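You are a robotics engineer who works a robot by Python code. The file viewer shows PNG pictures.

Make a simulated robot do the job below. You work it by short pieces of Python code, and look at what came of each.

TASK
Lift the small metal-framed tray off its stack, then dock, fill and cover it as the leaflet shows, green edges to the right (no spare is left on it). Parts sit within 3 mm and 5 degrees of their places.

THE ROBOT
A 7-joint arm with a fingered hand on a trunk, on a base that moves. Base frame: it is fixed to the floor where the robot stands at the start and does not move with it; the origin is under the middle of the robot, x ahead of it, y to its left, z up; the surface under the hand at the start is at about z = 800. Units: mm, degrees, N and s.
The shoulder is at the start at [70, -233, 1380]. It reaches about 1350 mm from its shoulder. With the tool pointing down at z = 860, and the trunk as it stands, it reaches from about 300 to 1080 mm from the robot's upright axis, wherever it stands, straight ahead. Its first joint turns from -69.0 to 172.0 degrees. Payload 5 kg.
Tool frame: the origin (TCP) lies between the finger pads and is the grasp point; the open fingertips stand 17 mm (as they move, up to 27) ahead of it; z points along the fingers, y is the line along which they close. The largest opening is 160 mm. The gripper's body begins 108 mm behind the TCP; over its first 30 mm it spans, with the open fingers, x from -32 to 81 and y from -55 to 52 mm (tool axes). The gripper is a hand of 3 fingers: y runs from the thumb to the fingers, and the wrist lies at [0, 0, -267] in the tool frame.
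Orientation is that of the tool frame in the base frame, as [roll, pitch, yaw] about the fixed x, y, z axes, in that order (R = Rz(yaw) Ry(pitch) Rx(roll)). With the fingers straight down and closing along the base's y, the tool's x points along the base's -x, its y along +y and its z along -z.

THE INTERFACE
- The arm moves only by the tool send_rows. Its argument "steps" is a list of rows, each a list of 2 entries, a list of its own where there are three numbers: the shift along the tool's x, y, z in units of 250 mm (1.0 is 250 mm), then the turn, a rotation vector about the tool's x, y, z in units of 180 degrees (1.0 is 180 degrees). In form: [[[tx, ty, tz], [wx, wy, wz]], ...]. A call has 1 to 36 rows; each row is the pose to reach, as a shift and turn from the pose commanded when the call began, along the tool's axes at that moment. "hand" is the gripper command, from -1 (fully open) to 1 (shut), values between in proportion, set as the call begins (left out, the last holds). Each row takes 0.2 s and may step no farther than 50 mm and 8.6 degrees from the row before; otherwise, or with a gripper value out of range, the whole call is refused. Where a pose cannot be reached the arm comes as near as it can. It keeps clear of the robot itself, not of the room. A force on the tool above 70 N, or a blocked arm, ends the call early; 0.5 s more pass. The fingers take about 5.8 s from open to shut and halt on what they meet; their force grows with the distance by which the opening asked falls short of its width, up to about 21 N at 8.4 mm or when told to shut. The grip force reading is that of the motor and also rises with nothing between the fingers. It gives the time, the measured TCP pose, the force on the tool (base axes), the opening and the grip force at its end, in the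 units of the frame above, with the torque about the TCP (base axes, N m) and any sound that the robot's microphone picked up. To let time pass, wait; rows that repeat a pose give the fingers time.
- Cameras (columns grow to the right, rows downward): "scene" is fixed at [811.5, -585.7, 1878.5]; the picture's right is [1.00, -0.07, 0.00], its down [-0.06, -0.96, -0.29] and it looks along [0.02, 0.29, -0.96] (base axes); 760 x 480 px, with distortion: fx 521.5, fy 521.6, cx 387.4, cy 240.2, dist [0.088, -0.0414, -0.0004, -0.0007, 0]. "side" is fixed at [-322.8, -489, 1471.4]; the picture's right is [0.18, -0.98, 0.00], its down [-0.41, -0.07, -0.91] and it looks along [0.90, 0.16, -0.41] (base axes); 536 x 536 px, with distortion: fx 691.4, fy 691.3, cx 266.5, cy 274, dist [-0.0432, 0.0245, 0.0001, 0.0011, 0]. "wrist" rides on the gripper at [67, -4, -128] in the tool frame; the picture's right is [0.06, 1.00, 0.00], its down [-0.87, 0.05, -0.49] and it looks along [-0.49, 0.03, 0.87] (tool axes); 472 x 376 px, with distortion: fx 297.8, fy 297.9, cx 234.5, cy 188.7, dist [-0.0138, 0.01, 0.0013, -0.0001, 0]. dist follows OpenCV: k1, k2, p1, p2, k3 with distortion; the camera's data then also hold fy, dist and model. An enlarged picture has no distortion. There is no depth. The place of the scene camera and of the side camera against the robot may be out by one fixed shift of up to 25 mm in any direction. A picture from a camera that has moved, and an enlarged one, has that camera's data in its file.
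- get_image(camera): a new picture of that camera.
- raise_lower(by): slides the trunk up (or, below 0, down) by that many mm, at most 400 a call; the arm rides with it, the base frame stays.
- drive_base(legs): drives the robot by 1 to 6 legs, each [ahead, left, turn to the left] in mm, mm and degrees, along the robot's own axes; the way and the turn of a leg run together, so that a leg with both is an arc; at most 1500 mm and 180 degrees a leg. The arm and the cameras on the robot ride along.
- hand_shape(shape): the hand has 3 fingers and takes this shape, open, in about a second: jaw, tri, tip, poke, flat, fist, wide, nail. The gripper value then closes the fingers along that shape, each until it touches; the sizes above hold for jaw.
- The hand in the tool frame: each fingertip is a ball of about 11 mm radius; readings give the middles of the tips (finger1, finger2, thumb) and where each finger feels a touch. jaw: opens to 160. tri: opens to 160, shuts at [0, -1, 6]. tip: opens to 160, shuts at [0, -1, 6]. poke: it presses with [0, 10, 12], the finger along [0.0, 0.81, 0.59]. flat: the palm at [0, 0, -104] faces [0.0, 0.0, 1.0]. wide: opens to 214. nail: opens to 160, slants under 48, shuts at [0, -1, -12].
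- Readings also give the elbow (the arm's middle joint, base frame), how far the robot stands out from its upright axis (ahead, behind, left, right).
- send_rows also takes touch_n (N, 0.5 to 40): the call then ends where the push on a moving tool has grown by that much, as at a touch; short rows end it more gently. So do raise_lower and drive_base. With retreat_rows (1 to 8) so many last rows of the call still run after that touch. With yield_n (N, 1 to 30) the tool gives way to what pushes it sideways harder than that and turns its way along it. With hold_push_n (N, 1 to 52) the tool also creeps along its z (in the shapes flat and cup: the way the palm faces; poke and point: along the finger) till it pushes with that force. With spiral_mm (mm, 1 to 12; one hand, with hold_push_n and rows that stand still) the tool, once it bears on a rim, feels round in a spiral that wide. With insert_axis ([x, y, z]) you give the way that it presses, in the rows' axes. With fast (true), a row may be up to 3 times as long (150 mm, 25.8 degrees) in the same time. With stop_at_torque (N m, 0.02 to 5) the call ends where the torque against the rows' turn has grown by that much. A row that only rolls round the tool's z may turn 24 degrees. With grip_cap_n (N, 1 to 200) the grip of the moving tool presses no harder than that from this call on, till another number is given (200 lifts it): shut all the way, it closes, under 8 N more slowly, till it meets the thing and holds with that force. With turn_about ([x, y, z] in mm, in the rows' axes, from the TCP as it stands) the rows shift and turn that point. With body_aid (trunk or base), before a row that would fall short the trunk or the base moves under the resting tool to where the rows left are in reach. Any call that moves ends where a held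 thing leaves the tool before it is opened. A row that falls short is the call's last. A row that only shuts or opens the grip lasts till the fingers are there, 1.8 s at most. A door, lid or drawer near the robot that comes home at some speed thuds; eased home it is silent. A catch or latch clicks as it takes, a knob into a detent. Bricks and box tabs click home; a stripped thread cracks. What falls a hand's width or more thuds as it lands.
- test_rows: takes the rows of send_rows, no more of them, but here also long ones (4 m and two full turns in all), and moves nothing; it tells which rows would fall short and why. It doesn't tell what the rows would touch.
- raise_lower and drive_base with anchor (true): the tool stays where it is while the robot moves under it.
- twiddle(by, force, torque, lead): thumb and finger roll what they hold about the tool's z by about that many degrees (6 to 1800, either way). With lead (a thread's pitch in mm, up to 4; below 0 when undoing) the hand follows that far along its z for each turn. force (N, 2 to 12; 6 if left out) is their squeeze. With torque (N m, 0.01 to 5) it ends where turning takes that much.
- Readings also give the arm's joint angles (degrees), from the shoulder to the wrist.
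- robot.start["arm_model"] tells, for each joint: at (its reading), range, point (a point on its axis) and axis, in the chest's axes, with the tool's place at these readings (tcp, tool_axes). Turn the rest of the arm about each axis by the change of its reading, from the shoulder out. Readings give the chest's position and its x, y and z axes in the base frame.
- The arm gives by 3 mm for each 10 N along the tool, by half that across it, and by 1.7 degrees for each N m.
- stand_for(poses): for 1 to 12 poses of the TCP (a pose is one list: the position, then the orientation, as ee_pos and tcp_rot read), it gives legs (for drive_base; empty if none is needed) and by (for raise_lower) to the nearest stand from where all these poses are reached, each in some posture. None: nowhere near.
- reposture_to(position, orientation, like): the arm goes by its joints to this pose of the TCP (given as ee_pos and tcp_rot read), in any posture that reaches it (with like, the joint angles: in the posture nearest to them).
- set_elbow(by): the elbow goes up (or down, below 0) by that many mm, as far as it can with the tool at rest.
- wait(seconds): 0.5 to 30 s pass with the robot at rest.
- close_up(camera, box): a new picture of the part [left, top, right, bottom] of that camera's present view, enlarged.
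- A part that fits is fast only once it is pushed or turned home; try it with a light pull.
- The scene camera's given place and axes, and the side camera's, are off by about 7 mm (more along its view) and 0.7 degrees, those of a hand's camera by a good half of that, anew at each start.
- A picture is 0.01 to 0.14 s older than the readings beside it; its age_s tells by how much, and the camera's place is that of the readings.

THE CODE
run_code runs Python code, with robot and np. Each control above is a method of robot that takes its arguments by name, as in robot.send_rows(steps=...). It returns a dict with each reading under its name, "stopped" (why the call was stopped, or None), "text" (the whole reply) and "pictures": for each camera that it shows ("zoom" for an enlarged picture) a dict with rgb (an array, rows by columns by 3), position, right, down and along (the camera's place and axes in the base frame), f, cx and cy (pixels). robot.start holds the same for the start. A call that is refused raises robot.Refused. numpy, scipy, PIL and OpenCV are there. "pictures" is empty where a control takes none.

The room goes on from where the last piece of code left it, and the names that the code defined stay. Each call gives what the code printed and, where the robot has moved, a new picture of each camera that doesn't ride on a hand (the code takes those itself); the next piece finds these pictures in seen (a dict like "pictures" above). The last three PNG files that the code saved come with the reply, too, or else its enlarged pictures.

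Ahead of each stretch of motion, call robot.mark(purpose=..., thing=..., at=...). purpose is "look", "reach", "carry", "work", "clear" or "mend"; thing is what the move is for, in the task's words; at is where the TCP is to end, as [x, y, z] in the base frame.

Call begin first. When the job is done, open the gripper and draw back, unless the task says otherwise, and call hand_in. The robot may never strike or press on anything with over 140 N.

Request:
begin()

```text
The code runs in /workdir/runs/start0.
time_s: 0.0
ee_pos: [687.5, -93.9, 1112.3]
tcp_rot: [179.9, 0.1, -179.9]
wrist_force: [1.0, -0.1, -0.1]
torque: [0.0, 0.0, -0.03]
gripper_width: 159.9
gripper_force: 0.1
shape: jaw
fingertips: [[14.9, 89.8, 6.5], [-15.0, 90.4, 7.1], [0.5, -91.6, 4.9]]
joint angles: [107.9, 31.2, -101.9, 113.2, -81.8, 12.8, 81.3]
elbow: [553.3, -493.9, 1527.0]
trunk travel left (down, up): [-770.0, 170.0]
robot x, y, heading: [0.2, -0.3, 0.2]
stands out: [738.0, 280.0, 280.0, 582.0]
chest position: [5.7, -4.3, 1379.2]
chest axes: [[1.0, 0.0, -0.0047], [0.0, 1.0, 0.0033], [0.0047, -0.0033, 1.0]]
at 0 s; pictures: scene, side
```

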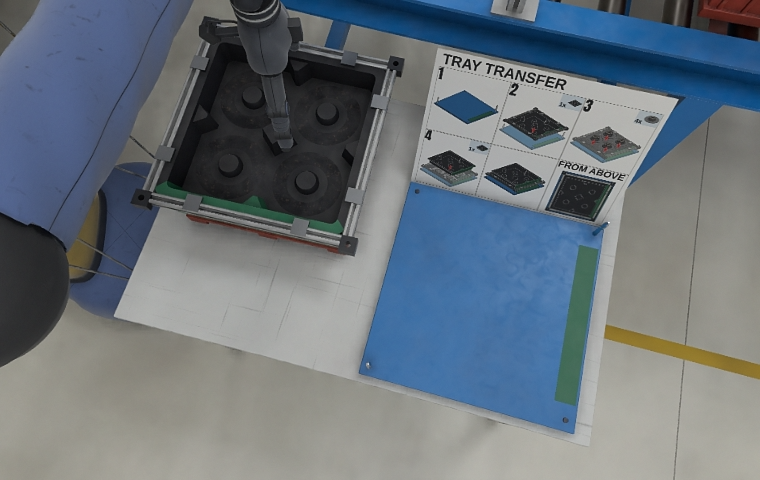

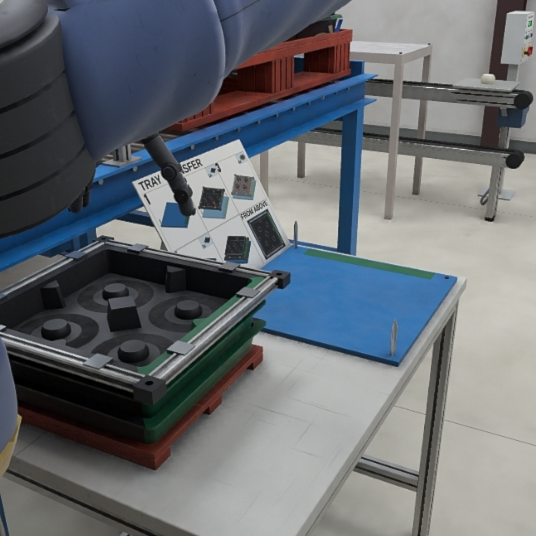

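```python
from PIL import Image
print(robot.start.keys())
r=robot.close_up(camera="scene", box=[400,35,690,235])
print(r['text'])
z=r['pictures']['zoom']; print({k:v for k,v in z.items() if k!='rgb'}, z['rgb'].shape)
Image.fromarray(z['rgb']).save('leaf.png')
r=robot.get_image(camera="wrist")
print(r['text'])
z=r['pictures']['wrist']; print({k:v for k,v in z.items() if k!='rgb'}, z['rgb'].shape)
Image.fromarray(z['rgb']).save('wrist.png')
print(robot.start['arm_model'])
```

```text
dict_keys(['stopped', 'text', 'time_s', 'ee_pos', 'tcp_rot', 'wrist_force', 'torque', 'gripper_width', 'gripper_force', 'shape', 'fingertips', 'joint angles', 'elbow', 'trunk travel left (down, up)', 'robot x, y, heading', 'stands out', 'chest position', 'chest axes', 'pictures', 'arm_model'])
2.42 times; it has an f, cx and cy of its own
{'position': array([ 811.5, -585.7, 1878.5]), 'right': array([ 0.9978, -0.0661,  0.    ]), 'down': array([-0.0633, -0.9551, -0.2894]), 'along': array([ 0.0191,  0.2888, -0.9572]), 'f': 1264.3, 'cx': 6.2, 'cy': 490.9, 'age_s': 0.065} (479, 760, 3)
taken
{'position': array([ 621.2,  -97.7, 1240.6]), 'right': array([-6.130e-02,  9.981e-01,  7.000e-04]), 'down': array([0.8697, 0.0532, 0.4906]), 'along': array([ 0.4896,  0.0306, -0.8714]), 'f': 297.8, 'cx': 234.5, 'cy': 188.7, 'fy': 297.9, 'dist': array([-0.0138,  0.01  ,  0.0013, -0.0001,  0.    ]), 'model': 'radial', 'age_s': 0.029} (376, 472, 3)
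{'at': [107.9, 31.24, -101.92, 113.22, -81.79, 12.79, 81.33], 'range': [[-66.0, 170.0], [-23.0, 147.0], [-147.0, 147.0], [2.0, 144.0], [-84.0, 84.0], [-115.0, 115.0], [-172.0, 172.0]], 'point': [[63.5, -140.8, 1.3], [63.5, -228.7, 1.6], [200.4, -316.0, 46.8], [540.3, -488.0, 150.7], [653.8, -80.8, 98.7], [675.2, -84.5, 7.0], [675.7, -84.8, -48.0]], 'axis': [[0.0, -1.0, 0.0033], [0.3118, -0.0031, -0.9501], [0.8123, -0.5178, 0.2683], [-0.2033, 0.1797, 0.9625], [0.962, -0.1461, 0.2305], [0.1512, 0.9885, -0.0042], [0.0086, -0.0056, -0.9999]], 'slides': [False, False, False, False, False, False, False], 'tcp': [677.5, -86.0, -259.7], 'tool_axes': [[-1.0, 0.0004, -0.0086], [0.0005, 1.0, -0.0055], [0.0086, -0.0056, -0.9999]]}
at 0 s; pictures: leaf.png, wrist.png
```

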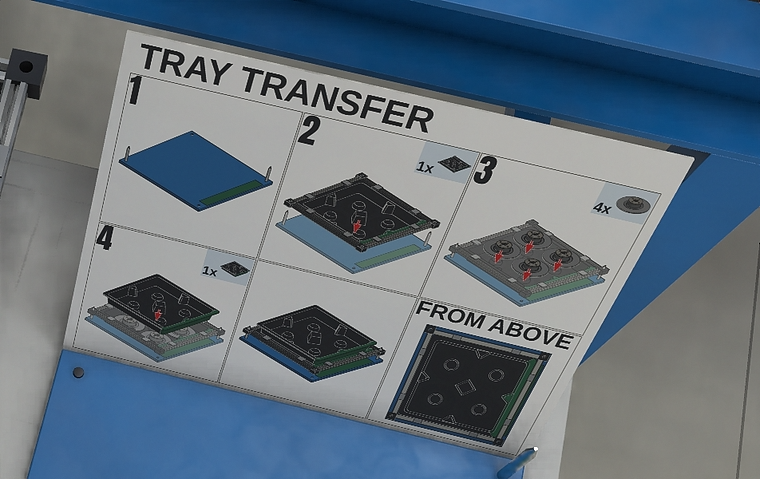

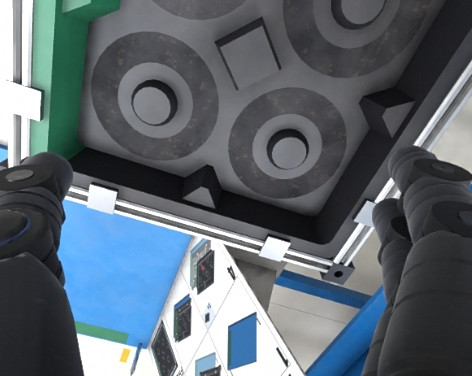

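```python
def cu(cam,box,name=None):
    r=robot.close_up(camera=cam, box=box)
    z=r['pictures']['zoom']
    if name: Image.fromarray(z['rgb']).save(name)
    return z
z1=cu('scene',[490,80,610,160],'a.png')
z2=cu('scene',[555,95,675,175],'b.png')
z3=cu('scene',[405,120,525,200],'c.png')
```

```text
at 0 s; pictures: a.png, b.png, c.png
```

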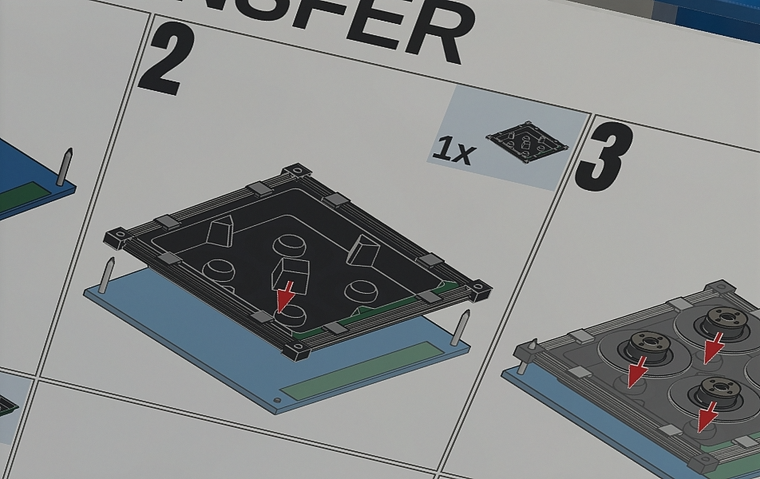

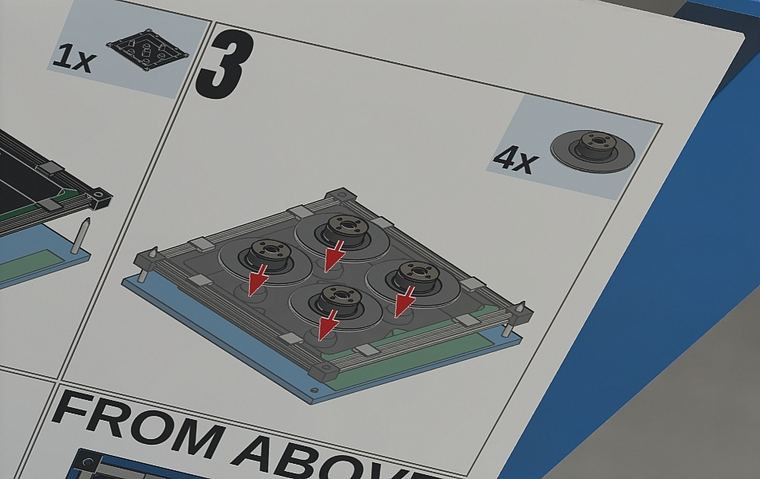

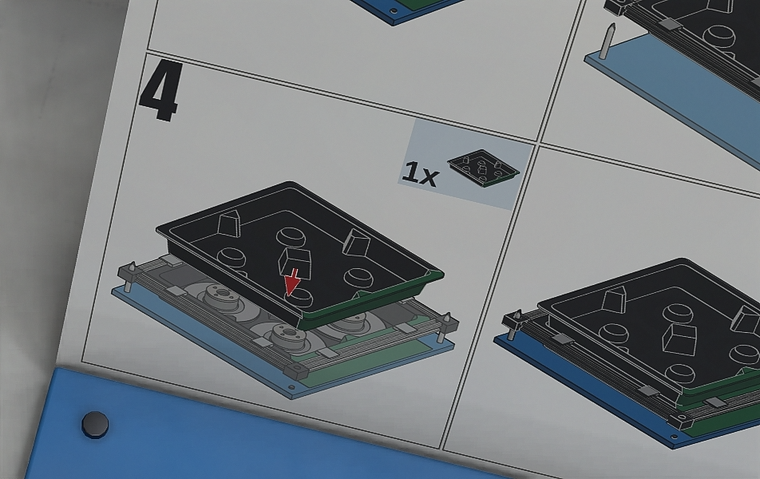

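```python
z1=cu('scene',[470,140,590,220],'a.png')
z2=cu('scene',[525,150,645,230],'b.png')
z3=cu('scene',[100,0,440,270],'c.png')
```

```text
at 0 s; pictures: a.png, b.png, c.png
```

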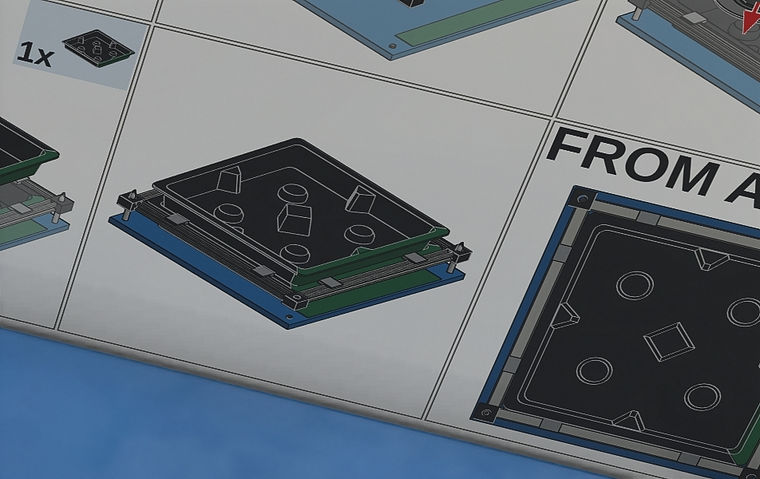

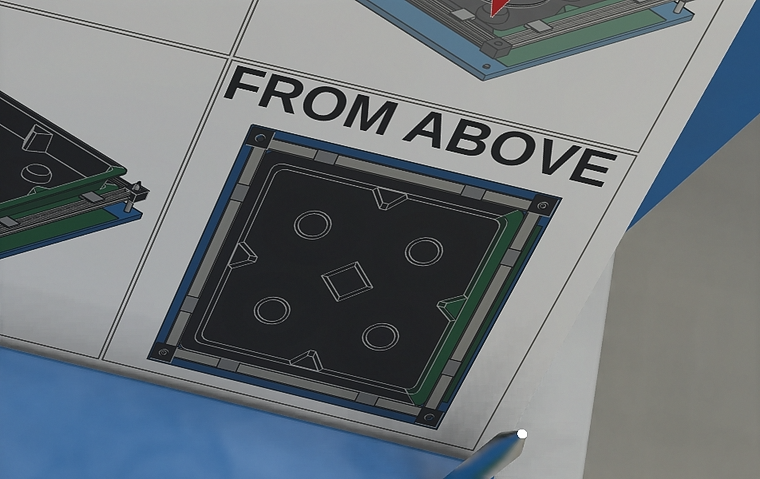

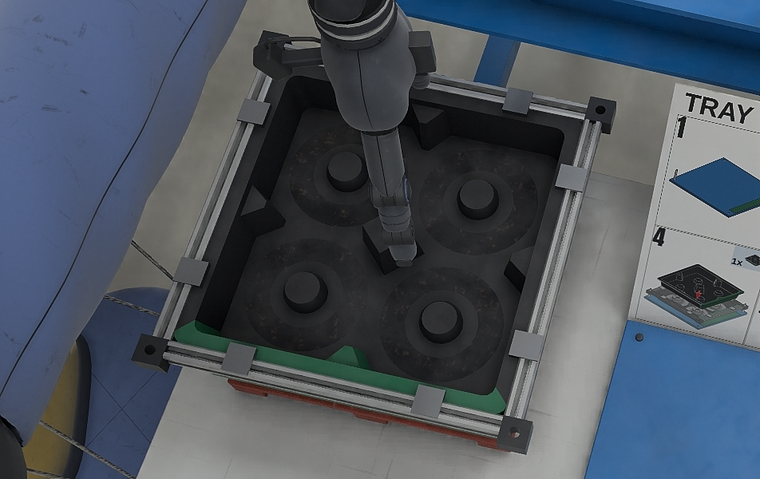

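```python
z1=cu('side',[0,200,310,510],'a.png')
z2=cu('side',[240,190,490,440],'b.png')
z3=cu('side',[120,125,300,305],'c.png')
```

```text
at 0 s; pictures: a.png, b.png, c.png
```

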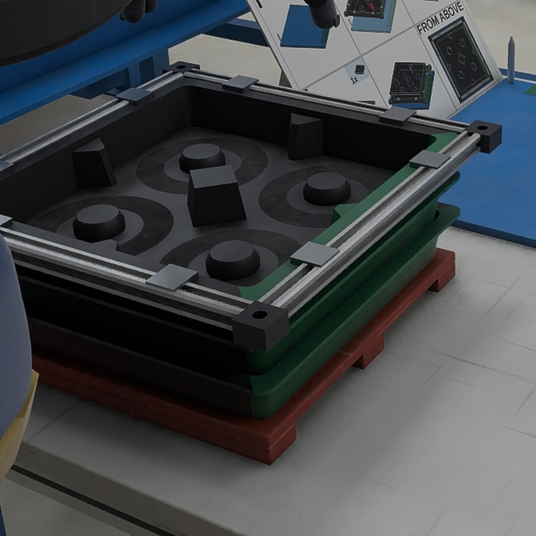

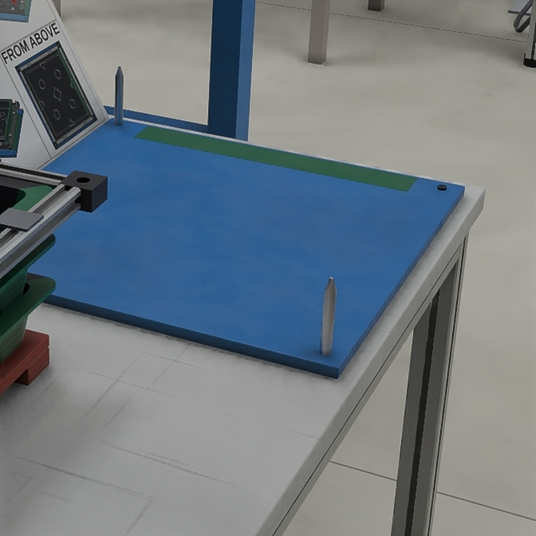

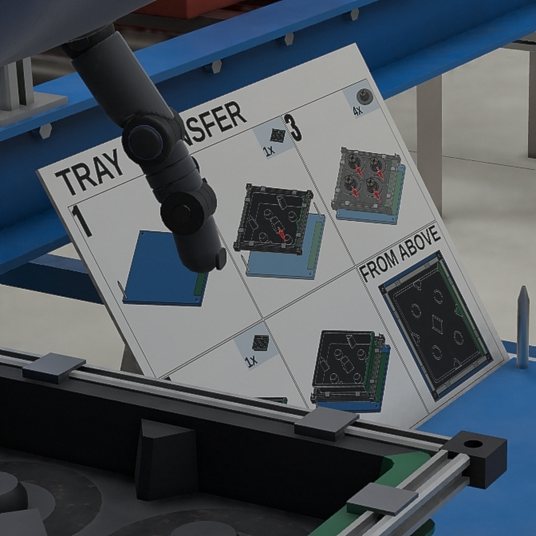

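```python
import cv2, pickle
from scipy.spatial.transform import Rotation as Rot
from scipy.optimize import least_squares
from PIL import ImageDraw
np.set_printoptions(precision=2,suppress=True,linewidth=160)
def camR(p): return np.array([p['right'],p['down'],p['along']],float).T
def K(p): return np.array([[p['f'],0,p['cx']],[0,p.get('fy',p['f']),p['cy']],[0,0,1]],float)
def D(p): return np.array(p.get('dist',np.zeros(5)),float)
def ray(p,u,v):
    n=cv2.undistortPoints(np.array([[[u,v]]],float),K(p),D(p)).ravel()
    d=camR(p)@np.array([n[0],n[1],1]); return np.array(p['position'],float), d/np.linalg.norm(d)
def proj(p,P):
    P=np.atleast_2d(np.array(P,float)); X=(P-np.array(p['position']))@camR(p)
    uv,_=cv2.projectPoints(X,np.zeros(3),np.zeros(3),K(p),D(p)); return uv.reshape(-1,2)
def onz(p,u,v,z):
    o,d=ray(p,u,v); return o+d*(z-o[2])/d[2]
def tri(rays):
    A=np.zeros((3,3));b=np.zeros(3)
    for o,d in rays:
        M=np.eye(3)-np.outer(d,d);A+=M;b+=M@o
    P=np.linalg.solve(A,b)
    return P,[float(np.linalg.norm(np.cross(P-o,d))) for o,d in rays]
def bright(rgb,g=0.6): return (255*(rgb/255.)**g).astype(np.uint8)
def save(p,name,g=1.0,s=1):
    im=Image.fromarray(bright(p['rgb'] if isinstance(p,dict) else p,g))
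    if s!=1: im=im.resize((int(im.width*s),int(im.height*s)),Image.BICUBIC)
    im.save(name)
S0=robot.start['pictures']['scene']; D0=robot.start['pictures']['side']; W0=robot.get_image(camera='wrist')['pictures']['wrist']
a=cu('side',[200,250,300,350]); save(a,'a.png',0.6)
b=cu('side',[90,350,210,470]); save(b,'b.png',0.6)
c=cu('side',[70,260,170,360]); save(c,'c.png',0.6)
```

```text
at 0 s; pictures: a.png, b.png, c.png
```

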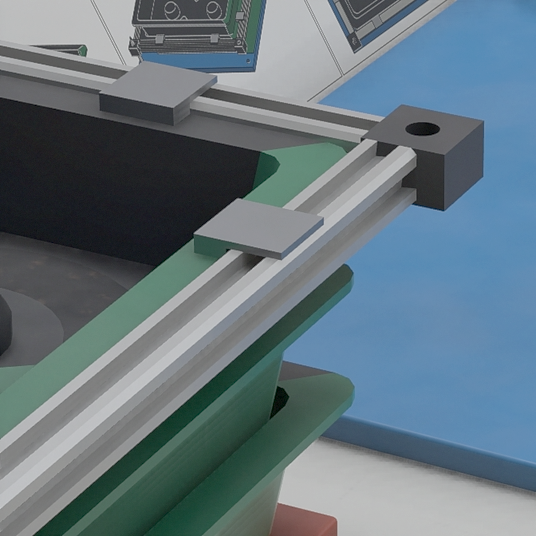

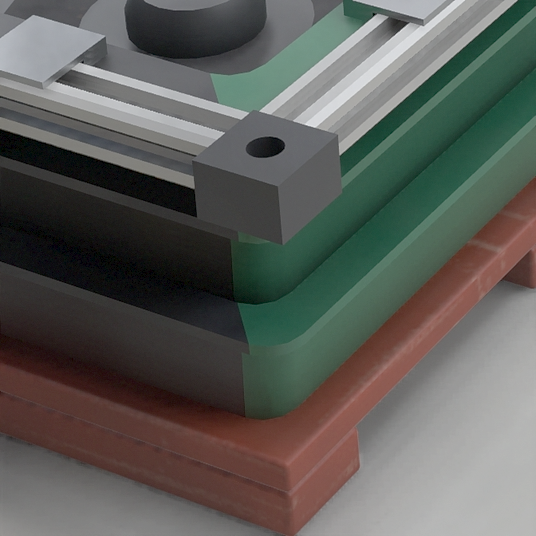

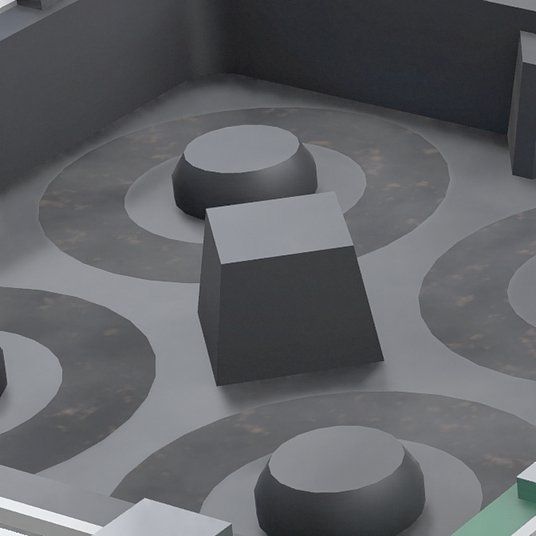

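```python
sideA,sideB,sideC=a,b,c
def cuc(cam,u,v,zoom=6):
    W,H={'scene':(760,480),'side':(536,536),'wrist':(472,376)}[cam]
    w,h=W/zoom,H/zoom
    l=min(max(u-w/2,0),W-w); t=min(max(v-h/2,0),H-h)
    return cu(cam,[int(round(l)),int(round(t)),int(round(l+w)),int(round(t+h))])
def crop(p,u,v,r=60,s=4,g=0.6,grid=20):
    u=int(round(u));v=int(round(v))
    im=Image.fromarray(bright(p['rgb'],g)).crop((u-r,v-r,u+r,v+r)).resize((2*r*s,2*r*s),Image.BICUBIC)
    d=ImageDraw.Draw(im)
    for x in range((u-r)//grid*grid+grid,u+r,grid):
        X=(x-(u-r)+.5)*s; d.line([(X,0),(X,8)],fill=(255,255,0)); d.text((X+2,8),str(x),fill=(255,255,0))
        for y in range((v-r)//grid*grid+grid,v+r,grid):
            Y=(y-(v-r)+.5)*s; d.ellipse([X-1,Y-1,X+1,Y+1],fill=(255,255,0))
    for y in range((v-r)//grid*grid+grid,v+r,grid):
        Y=(y-(v-r)+.5)*s; d.line([(0,Y),(8,Y)],fill=(255,255,0)); d.text((10,Y-4),str(y),fill=(255,255,0))
    return im
def sheet(ims,name,n=2):
    w=max(i.width for i in ims);h=max(i.height for i in ims)
    S=Image.new('RGB',(w*n,h*((len(ims)+n-1)//n)))
    for k,i in enumerate(ims): S.paste(i,((k%n)*w,(k//n)*h))
    S.save(name)
def mapuv(p,q,u,v):
    o,d=ray(p,u,v); return proj(q,o+1000*d)[0]
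Z={}
ims=[]
for n,(u,v) in dict(hNW=(216,26),hNE=(396,66),hSW=(143,198),hSE=(348,245),pinSW=(369,367),pinNE=(601,228)).items():
    z=cuc('scene',u,v); Z['sc_'+n]=z; uv=mapuv(S0,z,u,v); print(n,uv,z['f'])
    ims.append(crop(z,*uv,r=70,s=3))
sheet(ims,'a.png',3)
ims=[]
for n,(u,v) in dict(hNE=(105,239),hSW=(150,383),hSE=(280,275),pinSW=(394,338),pinNE=(296,235),boltSE=(446,277)).items():
    z=cuc('side',u,v); Z['sd_'+n]=z; uv=mapuv(D0,z,u,v); print(n,uv,z['f'])
    ims.append(crop(z,*uv,r=70,s=3) if 'pin' not in n else crop(z,*uv,r=140,s=2,grid=40).crop((0,0,560,560)))
sheet(ims,'b.png',3)
```

```text
hNW [379.52 156.4 ] 3168.4
hNE [379.71 237.64] 3167.0
hSW [376.11 240.47] 3158.9
hSE [378.87 239.39] 3127.6
pinSW [379.5  240.63] 3159.0
pinNE [383.26 239.62] 3146.3
hNE [268.9  268.31] 4078.5
hSW [268.9  267.02] 4082.2
hSE [268.17 268.  ] 4112.3
pinSW [267.4  267.48] 4097.2
pinNE [268.03 268.34] 4112.3
boltSE [267.66 267.83] 4086.0
at 0 s; pictures: a.png, b.png
```

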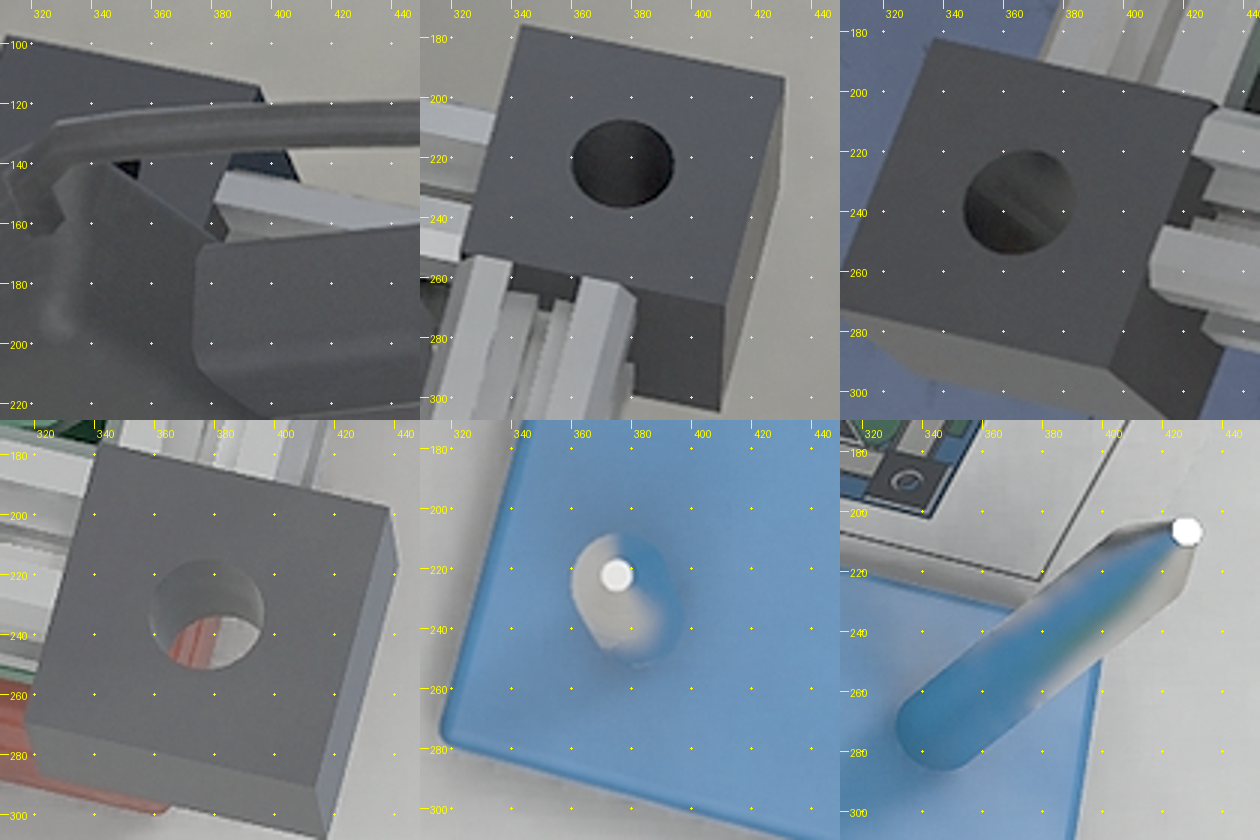

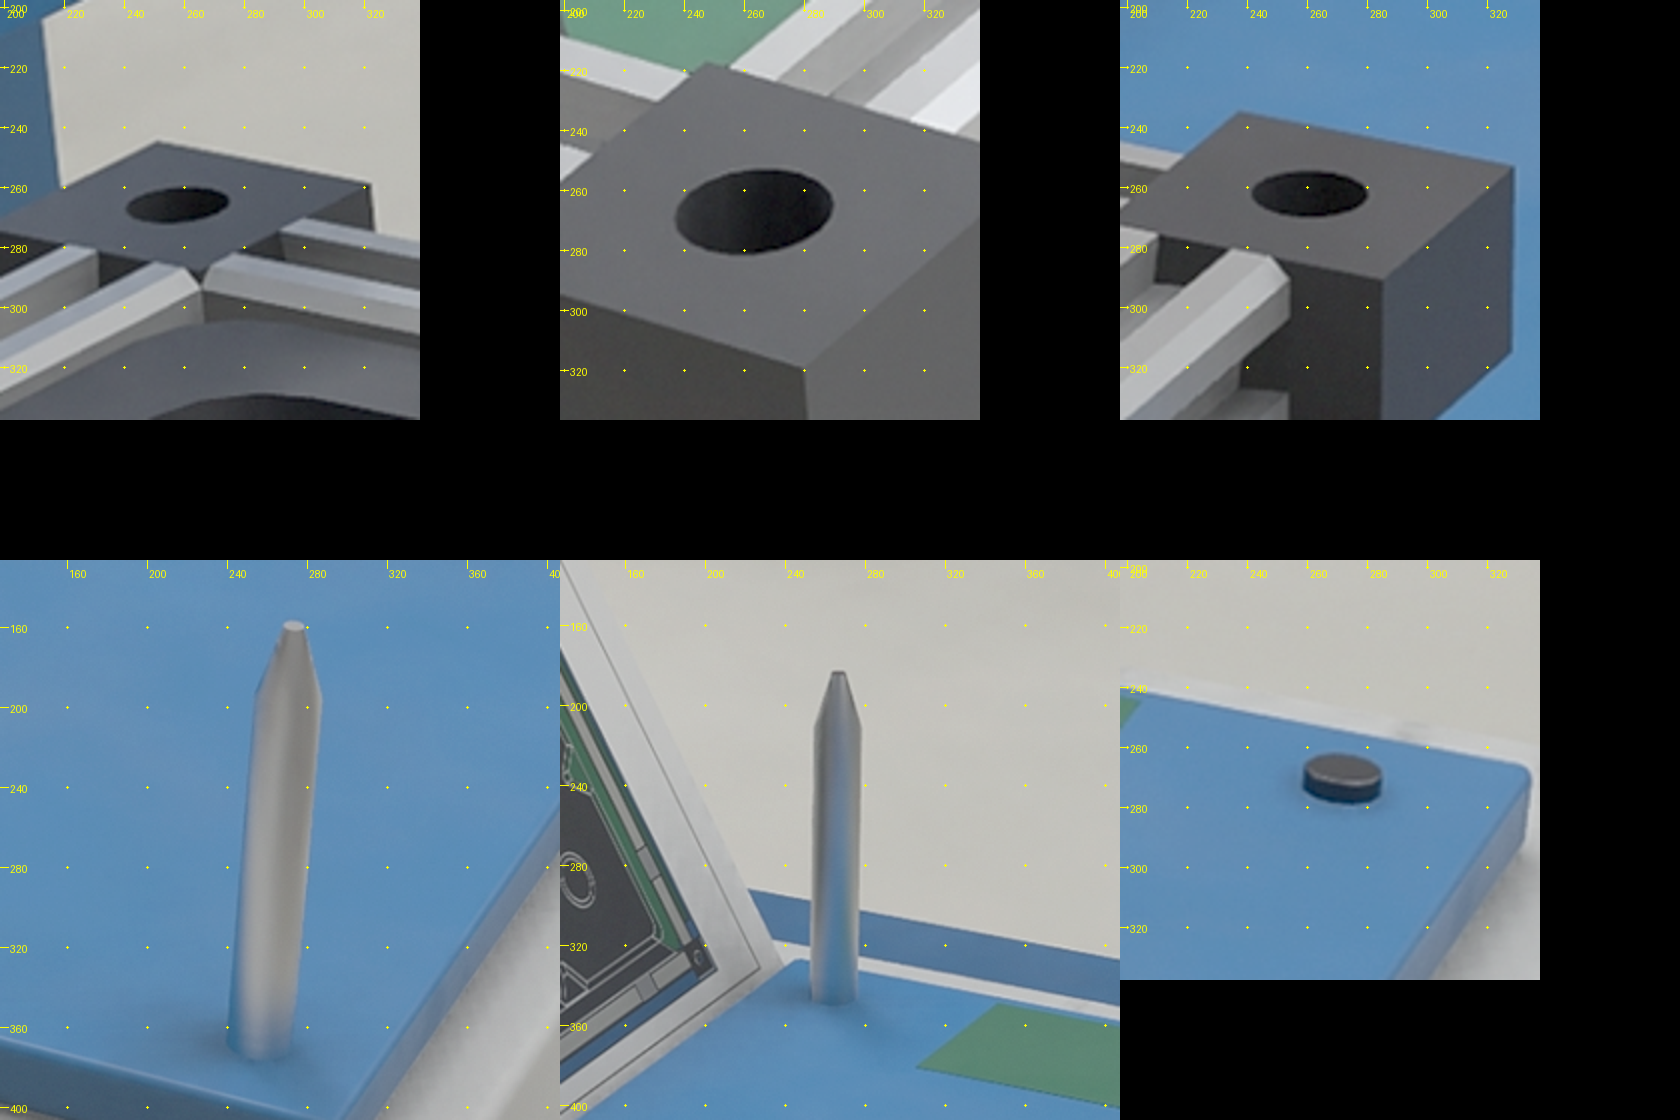

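```python
obs=[] # (name, camname, pic, u, v)
def ob(n,cam,p,u,v): obs.append((n,cam,{k:x for k,x in p.items() if k!='rgb'},u,v))
for n,k,u,v in [('hNE','hNE',377.2,222),('hSW','hSW',365.5,236.8),('hSE','hSE',377.3,233.2),('tSW','pinSW',375.2,222.2),('tNE','pinNE',428.3,206.5),('bNE','pinNE',346,272)]: ob(n,'scene',Z['sc_'+k],u,v)
for n,k,u,v in [('hNE','hNE',257.7,265.8),('hSW','hSW',263.2,267),('hSE','hSE',260.8,262),('tSW','pinSW',273,159),('tNE','pinNE',266.5,183.5),('bNE','pinNE',264.3,345.5),('bSW','pinSW',256,368),('boltSE','boltSE',271.8,267)]: ob(n,'side',Z['sd_'+k],u,v)
for n in ['hNE','hSW','hSE','tSW','tNE','bNE']:
    print(n,*tri([ray(p,u,v) for m,c,p,u,v in obs if m==n]))
ims=[]
for n,(u,v) in dict(boltSE=(565,420),boltNW=(417,191),cSW=(229,165),cSE=(306,181),cNE=(327,111),post=(275,138)).items():
    z=cuc('scene',u,v); Z['sc_'+n]=z; uv=mapuv(S0,z,u,v)
    ims.append(crop(z,*uv,r=110,s=2,g=0.5))
sheet(ims,'a.png',3)
ims=[]
for n,(u,v) in dict(hNE=(339,272),cSE=(152,104),cNE=(288,151),post=(250,56)).items():
    z=cuc('wrist',u,v,4); Z['w_'+n]=z; uv=mapuv(W0,z,u,v)
    ims.append(crop(z,*uv,r=160,s=2,g=0.8))
sheet(ims,'b.png',2)
z=cuc('side',130,190,4); Z['sd_f']=z; crop(z,268,268,r=268,s=2,g=0.5,grid=40).save('c.png')
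```

```text
hNE [870.67  54.31 970.92] [1.7306323751868522, 1.7306323751868948]
hSW [ 388.82 -205.7   976.64] [2.5861335942363977, 2.586133594236483]
hSE [ 757.58 -316.35  973.76] [1.2391311932146358, 1.2391311932145737]
tSW [ 780.43 -522.68  890.62] [0.3205674485981382, 0.32056744859789765]
tNE [1272.58 -277.49  883.71] [0.3468744994487197, 0.34687449944875853]
bNE [1272.31 -277.69  811.27] [0.14903059134557345, 0.1490305913454064]
at 0 s; pictures: a.png, b.png, c.png
```

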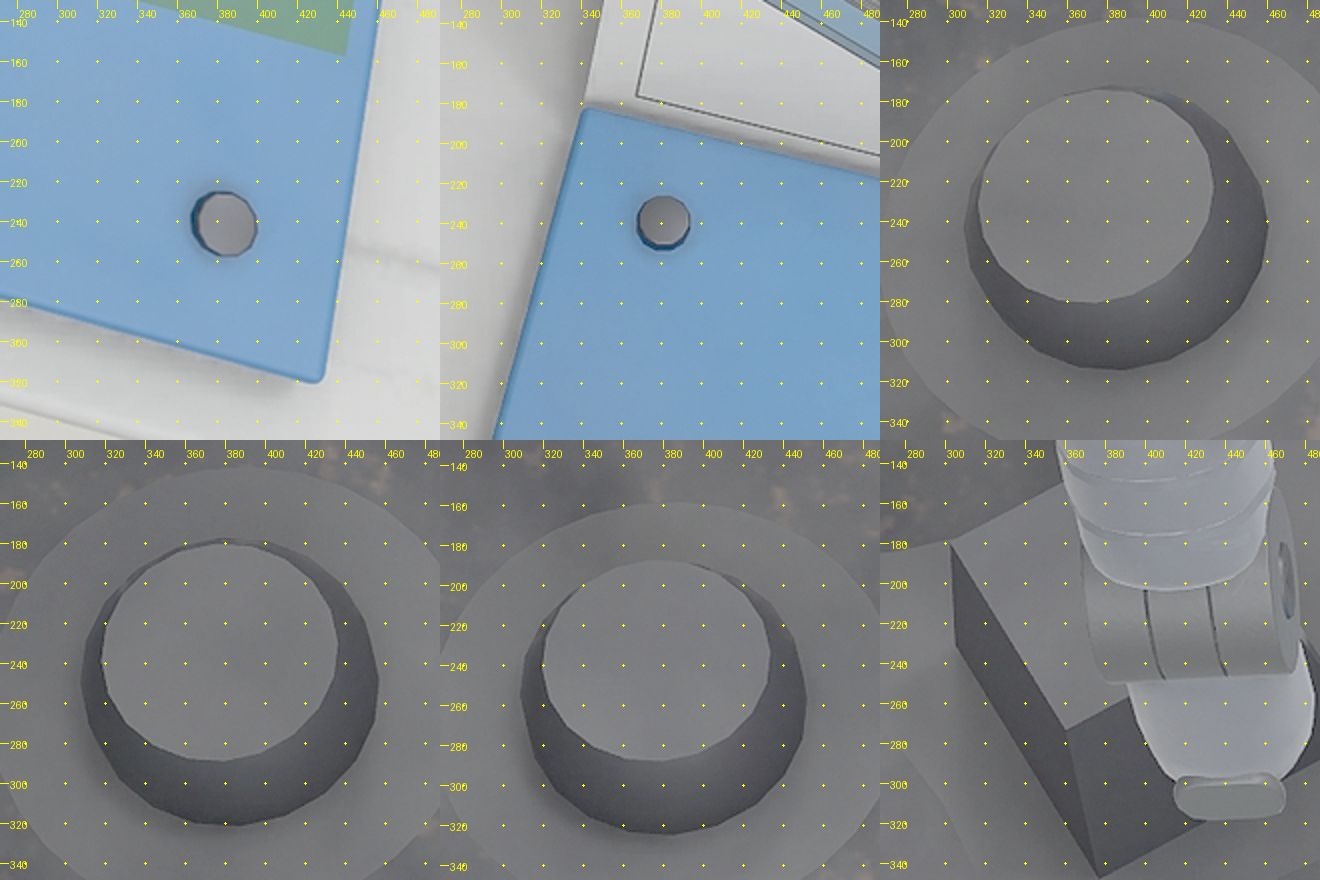

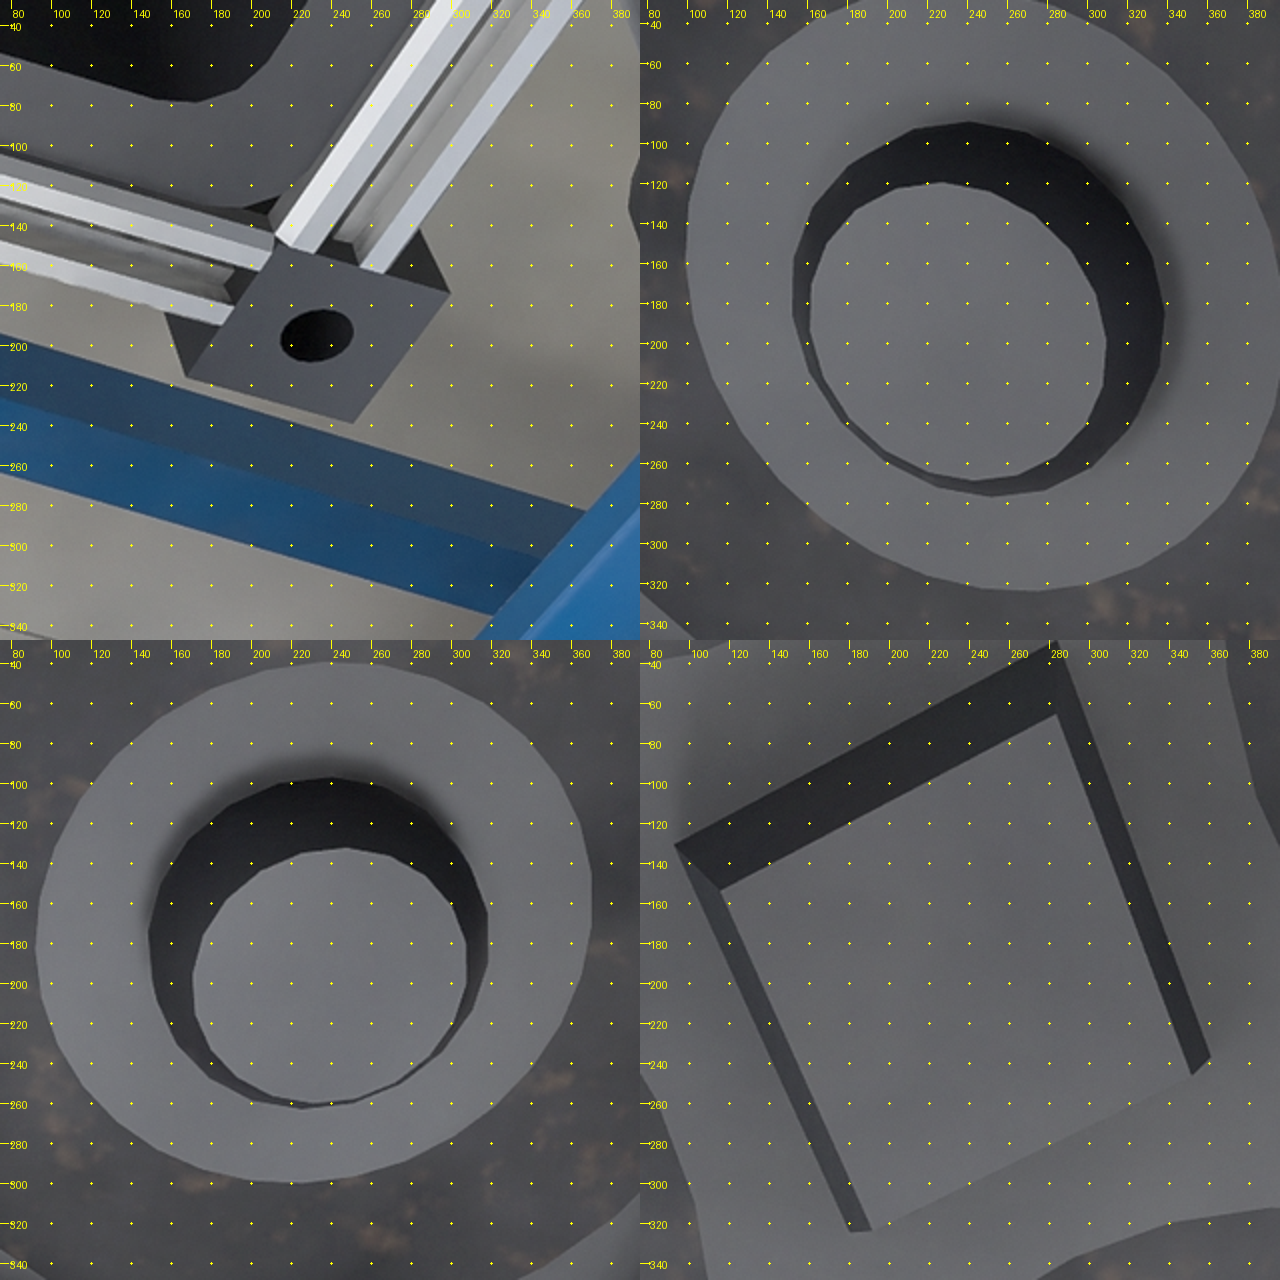

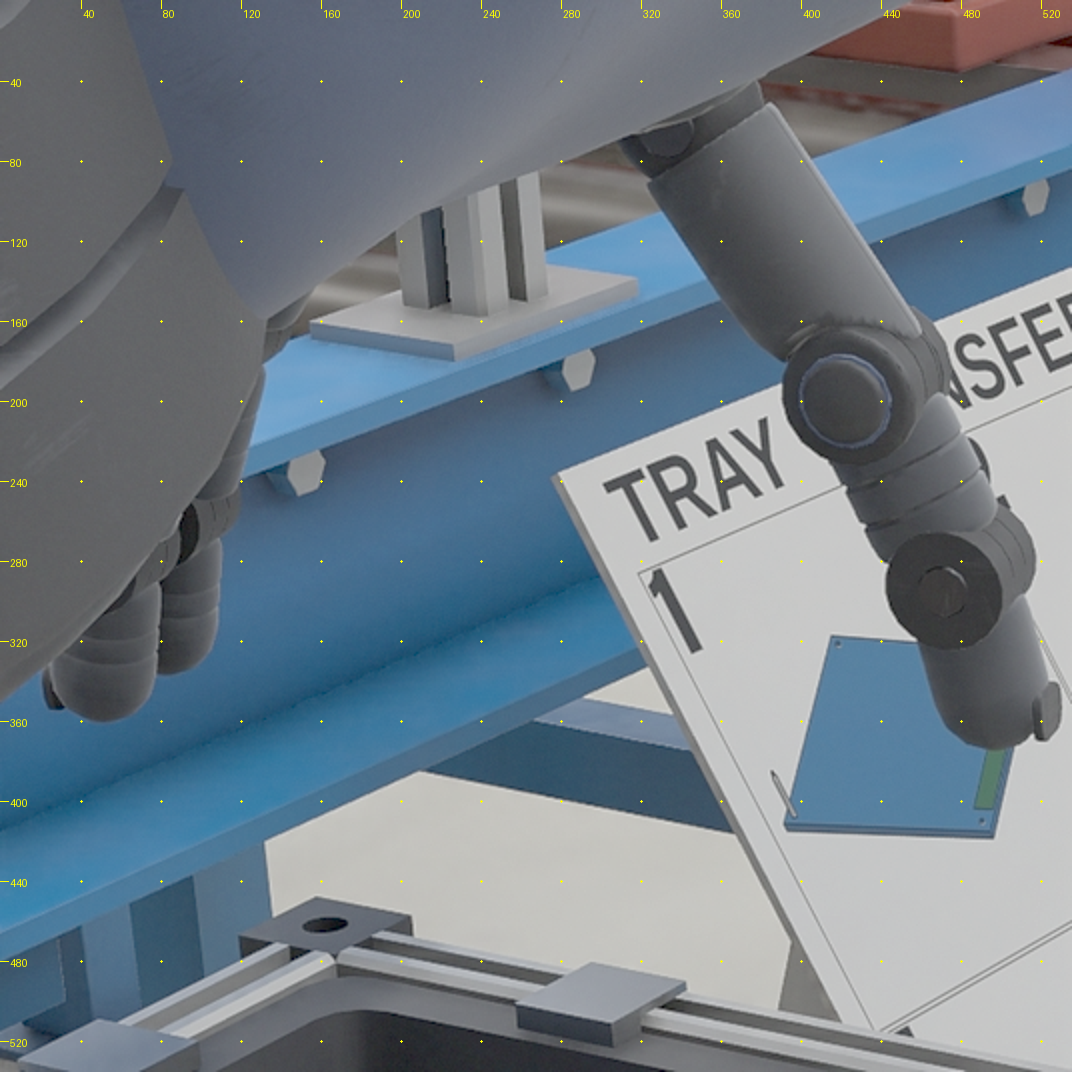

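```python
def pose_of(r):
    return np.array(r['ee_pos'],float), Rot.from_euler('xyz',r['tcp_rot'],degrees=True).as_matrix()
for n,k,u,v in [('boltSE','boltSE',384.5,241),('boltNW','boltNW',381,238),('cSW','cSW',374.5,227),('cSE','cSE',377,234.5),('cNE','cNE',376,237.5),('pW','post',302.5,180),('pS','post',360.5,273.5),('qS','post',377,347),('qW','post',305,231)]: ob(n,'scene',Z['sc_'+k],u,v)
for n,u,v in [('pN',206,209),('pE',335,192),('pS',353,246),('pW',220,264),('qW',217,385),('qS',383,361),('cNE',241.5,148.5),('cSW',337,458)]: ob(n,'side',sideC,u,v)
for n,k,u,v in [('hNE','hNE',232.7,195),('cSE','cSE',235,194),('cNE','cNE',239,196),('pS','post',116,153.5),('pW','post',283.5,65.5),('pN','post',351.5,246),('pE','post',191.5,323.5),('qS','post',92.5,130.5),('qN','post',361,236.5),('qE','post',180,324.5)]: ob(n,'wrist',Z['w_'+k],u,v)
P0,R0=pose_of(robot.start)
tips=[P0+R0@np.array(t) for t in robot.start['fingertips']]
fixed={'f1':tips[0],'f2':tips[1],'th':tips[2]}
ob('th','side',Z['sd_f'],493,345);ob('f1','side',Z['sd_f'],51,334);ob('f2','side',Z['sd_f'],83,311);ob('th','scene',Z['sc_post'],440,266)
def Rz(a): return Rot.from_euler('z',a,degrees=True).as_matrix()
def corr(p,c):
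    # c: 6 numbers: shift along the camera's own axes (mm), turn about them (deg)
    q=dict(p); R=camR(p); U,_,Vt=np.linalg.svd(R); R=U@Vt
    q['position']=np.array(p['position'])+R@c[:3]
    R2=R@Rot.from_rotvec(np.radians(c[3:])).as_matrix()
    q['right'],q['down'],q['along']=R2.T
    return q
sg={'NE':(1,1),'NW':(-1,1),'SW':(-1,-1),'SE':(1,-1),'N':(0,1),'S':(0,-1),'E':(1,0),'W':(-1,0)}
names=['tx','ty','tz','tyaw','hx','hy','c','cz','p','pz','q','qz','dx','dy','dz','dyaw','pinh','bolth','bx','by']
x0=[630,-75,974,-17,193,193,75,-35,32,0,40,-55,1026,-400,812,-17,73,3,193,193]
def model(g):
    M=dict(fixed); T=np.array([g['tx'],g['ty'],g['tz']]); R=Rz(g['tyaw'])
    for k in ['NE','NW','SW','SE']:
        a,b=sg[k]; M['h'+k]=T+R@[a*g['hx'],b*g['hy'],0]; M['c'+k]=T+R@[a*g['c'],b*g['c'],g['cz']]
    for k in 'NSEW':
        a,b=sg[k]; M['p'+k]=T+R@[a*g['p'],b*g['p'],g['pz']]; M['q'+k]=T+R@[a*g['q'],b*g['q'],g['qz']]
    T=np.array([g['dx'],g['dy'],g['dz']]); R=Rz(g['dyaw'])
    for k in ['NE','NW','SW','SE']:
        a,b=sg[k]; M['t'+k]=T+R@[a*g['hy'],b*g['hx'],g['pinh']]; M['b'+k]=T+R@[a*g['hy'],b*g['hx'],0]; M['bolt'+k]=T+R@[a*g['bx'],b*g['by'],g['bolth']]
    return M
def unpack(x):
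    g=dict(zip(names,x[:len(names)])); y=x[len(names):]
    return g,{'scene':y[:6],'side':y[6:12],'wrist':y[12:18]},y[18:21]
def resid(x,show=False):
    g,C,sh=unpack(x); M=model(g); r=[]
    for n,cam,p,u,v in obs:
        q=corr(p,C[cam]); e=(proj(q,M[n])[0]-[u,v])*np.dot(M[n]-q['position'],q['along'])/q['f']
        if show: print(n,cam,e)
        r+=list(e/(2.0 if n in fixed else 0.8 if n[0]=='b' and n[1]!='o' else 0.3))
    for cam,p in (('scene',S0),('side',D0)):
        r+=list((C[cam][:3]-camR(p).T@sh)/[4,4,7])+list(C[cam][3:]/0.5)
    r+=list(C['wrist'][:3]/[2,2,3.5])+list(C['wrist'][3:]/0.3)+list(sh/13)
    return np.array(r)
sol=least_squares(resid,np.r_[x0,np.zeros(21)])
G,C,sh=unpack(sol.x); resid(sol.x,True)
sd=np.sqrt(np.diag(np.linalg.inv(sol.jac.T@sol.jac)))
for n,s in zip(names,sd): print(n,round(G[n],2),'+-',round(s,2))
print(C,sh,sol.cost)
```

```text
hNE scene [-0.  -0.1]
hSW scene [-0.13  0.03]
hSE scene [-0.    0.07]
tSW scene [-0.03 -0.06]
tNE scene [-0.09  0.01]
bNE scene [-0.28  0.22]
hNE side [ 0.04 -0.01]
hSW side [ 0.07 -0.05]
hSE side [-0.07  0.08]
tSW side [0.06 0.02]
tNE side [ 0.04 -0.05]
bNE side [-0.18 -0.11]
bSW side [-0.11 -0.09]
boltSE side [-0.01  0.03]
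boltSE scene [ 0.08 -0.01]
boltNW scene [ 0.06 -0.01]
cSW scene [0.11 0.04]
cSE scene [ 0.01 -0.11]
cNE scene [0.01 0.08]
pW scene [-0.01 -0.06]
pS scene [-0.02  0.12]
qS scene [-0.    0.15]
qW scene [ 0.09 -0.16]
pN side [-0.05  0.08]
pE side [-0.22 -0.14]
pS side [ 0.09 -0.13]
pW side [0.32 0.11]
qW side [-0.2   0.16]
qS side [ 0.2  -0.24]
cNE side [-0.03  0.04]
cSW side [-0.18  0.07]
hNE wrist [-0.13 -0.01]
cSE wrist [0.16 0.4 ]
cNE wrist [-0.16  0.25]
pS wrist [ 0.06 -0.14]
pW wrist [ 0.11 -0.2 ]
pN wrist [-0.02 -0.07]
pE wrist [ 0.19 -0.12]
qS wrist [ 0.03 -0.03]
qN wrist [-0.24 -0.01]
qE wrist [ 0.04 -0.13]
th side [0.61 0.39]
f1 side [-0.32  0.66]
f2 side [-1.36  1.28]
th scene [-1.62 -0.9 ]
tx 643.93 +- 1.47
ty -80.66 +- 1.1
tz 967.87 +- 1.48
tyaw -16.51 +- 0.18
hx 192.09 +- 1.0
hy 192.11 +- 1.02
c 76.91 +- 0.41
cz -34.25 +- 0.32
p 28.03 +- 0.18
pz -12.37 +- 0.25
q 35.83 +- 0.22
qz -50.01 +- 0.38
dx 1040.56 +- 2.67
dy -402.14 +- 2.17
dz 812.15 +- 2.21
dyaw -18.17 +- 0.19
pinh 72.05 +- 0.73
bolth 2.76 +- 0.72
bx 190.23 +- 1.05
by 190.07 +- 1.04
{'scene': array([14.14,  5.52, 11.57,  0.08,  0.09, -0.49]), 'side': array([ 5.82,  7.25, 16.85,  0.41, -0.05,  0.06]), 'wrist': array([ 1.93, -3.15, -1.67,  0.29, -0.13,  0.19])} [ 12.7   -3.16 -12.26] 11.749052062586015
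at 0 s; pictures: none, as the robot has not moved
```

```python
Sc=corr(S0,C['scene']); Dc=corr(D0,C['side'])
for n,uv in dict(SW=(114,317),W=(160,208),SE=(589,446),N=(425,106)).items(): print(n,onz(Sc,*uv,802))
print('leaf TL',tri([ray(Sc,438,47),ray(Dc,131,181)]),'TR',tri([ray(Sc,679,97),ray(Dc,240,139)]))
def Rtool(ydir):
    # fingers down, tool y pointing to the compass angle ydir
    return Rz(ydir-90)@np.diag([-1.,1,-1])
def eul(R): return list(Rot.from_matrix(R).as_euler('xyz',degrees=True))
T=np.array([G['tx'],G['ty'],0]); Dk=np.array([G['dx'],G['dy'],0])
def rel(P,R,Pa,Ra):
    return [list(Ra.T@(np.array(P)-Pa)/250), list(Rot.from_matrix(Ra.T@R).as_rotvec()/np.pi)]
for y0 in (118.5,28.5):
    path=[(T+[0,0,1000],y0),(T+[0,0,948],y0),(T+[0,0,1020],y0),(Dk+[0,0,1020],y0+88.3),(Dk+[0,0,845],y0+88.3)]
    for k in ['SW','NW','SE','NE']:
        path.append((Dk+Rz(G['dyaw'])@[77*sg[k][0],77*sg[k][1],850],y0+88.3))
    print(y0,robot.test_rows(steps=[rel(p,Rtool(y),P0,R0) for p,y in path])['text'])
    print(robot.stand_for(poses=[list(p)+eul(Rtool(y)) for p,y in path])['text'])
z=cu('scene',[0,100,300,400]);save(z,'a.png',0.7)
z=cu('side',[0,336,200,536]);save(z,'b.png',0.7)
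```

```text
SW [ 295.12 -394.82  802.  ]
W [ 368.29 -166.75  802.  ]
SE [1201.78 -689.46  802.  ]
N [953.74  50.62 802.  ]
leaf TL (array([ 954.  ,    8.74, 1066.09]), [0.6697561260289973, 0.6697561260290396]) TR (array([1352.96, -124.27, 1066.67]), [3.2103398246790174, 3.2103398246789343])
118.5 would fall short: row 8, 9 (row 8: joint 3 at its end (1 is at the shoulder); short by 66.0 mm and 0.0 degrees; the last pose is in reach with the trunk moved by -150.0 mm; with body_aid the robot looks for a place from which the rows are in reach)
fingertips at the last pose, as now bent (base frame): [[1062.0, -407.0, 844.0], [1049.0, -380.0, 844.0], [1218.0, -311.0, 846.0]]
legs: [[75.0, -75.0, 0.0], [0.0, 0.0, 30.0]]
by: -100.0
28.5 would fall short: row 8, 9 (row 8: joint 3 at its end (1 is at the shoulder); short by 65.0 mm and 0.0 degrees; the last pose is in reach with the trunk moved by -150.0 mm; with body_aid the robot looks for a place from which the rows are in reach)
fingertips at the last pose, as now bent (base frame): [[1082.0, -279.0, 844.0], [1109.0, -266.0, 844.0], [1177.0, -435.0, 846.0]]
legs: [[75.0, -75.0, 0.0], [0.0, 0.0, 30.0]]
by: 0.0
at 0 s; pictures: scene, side, a.png, b.png
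```

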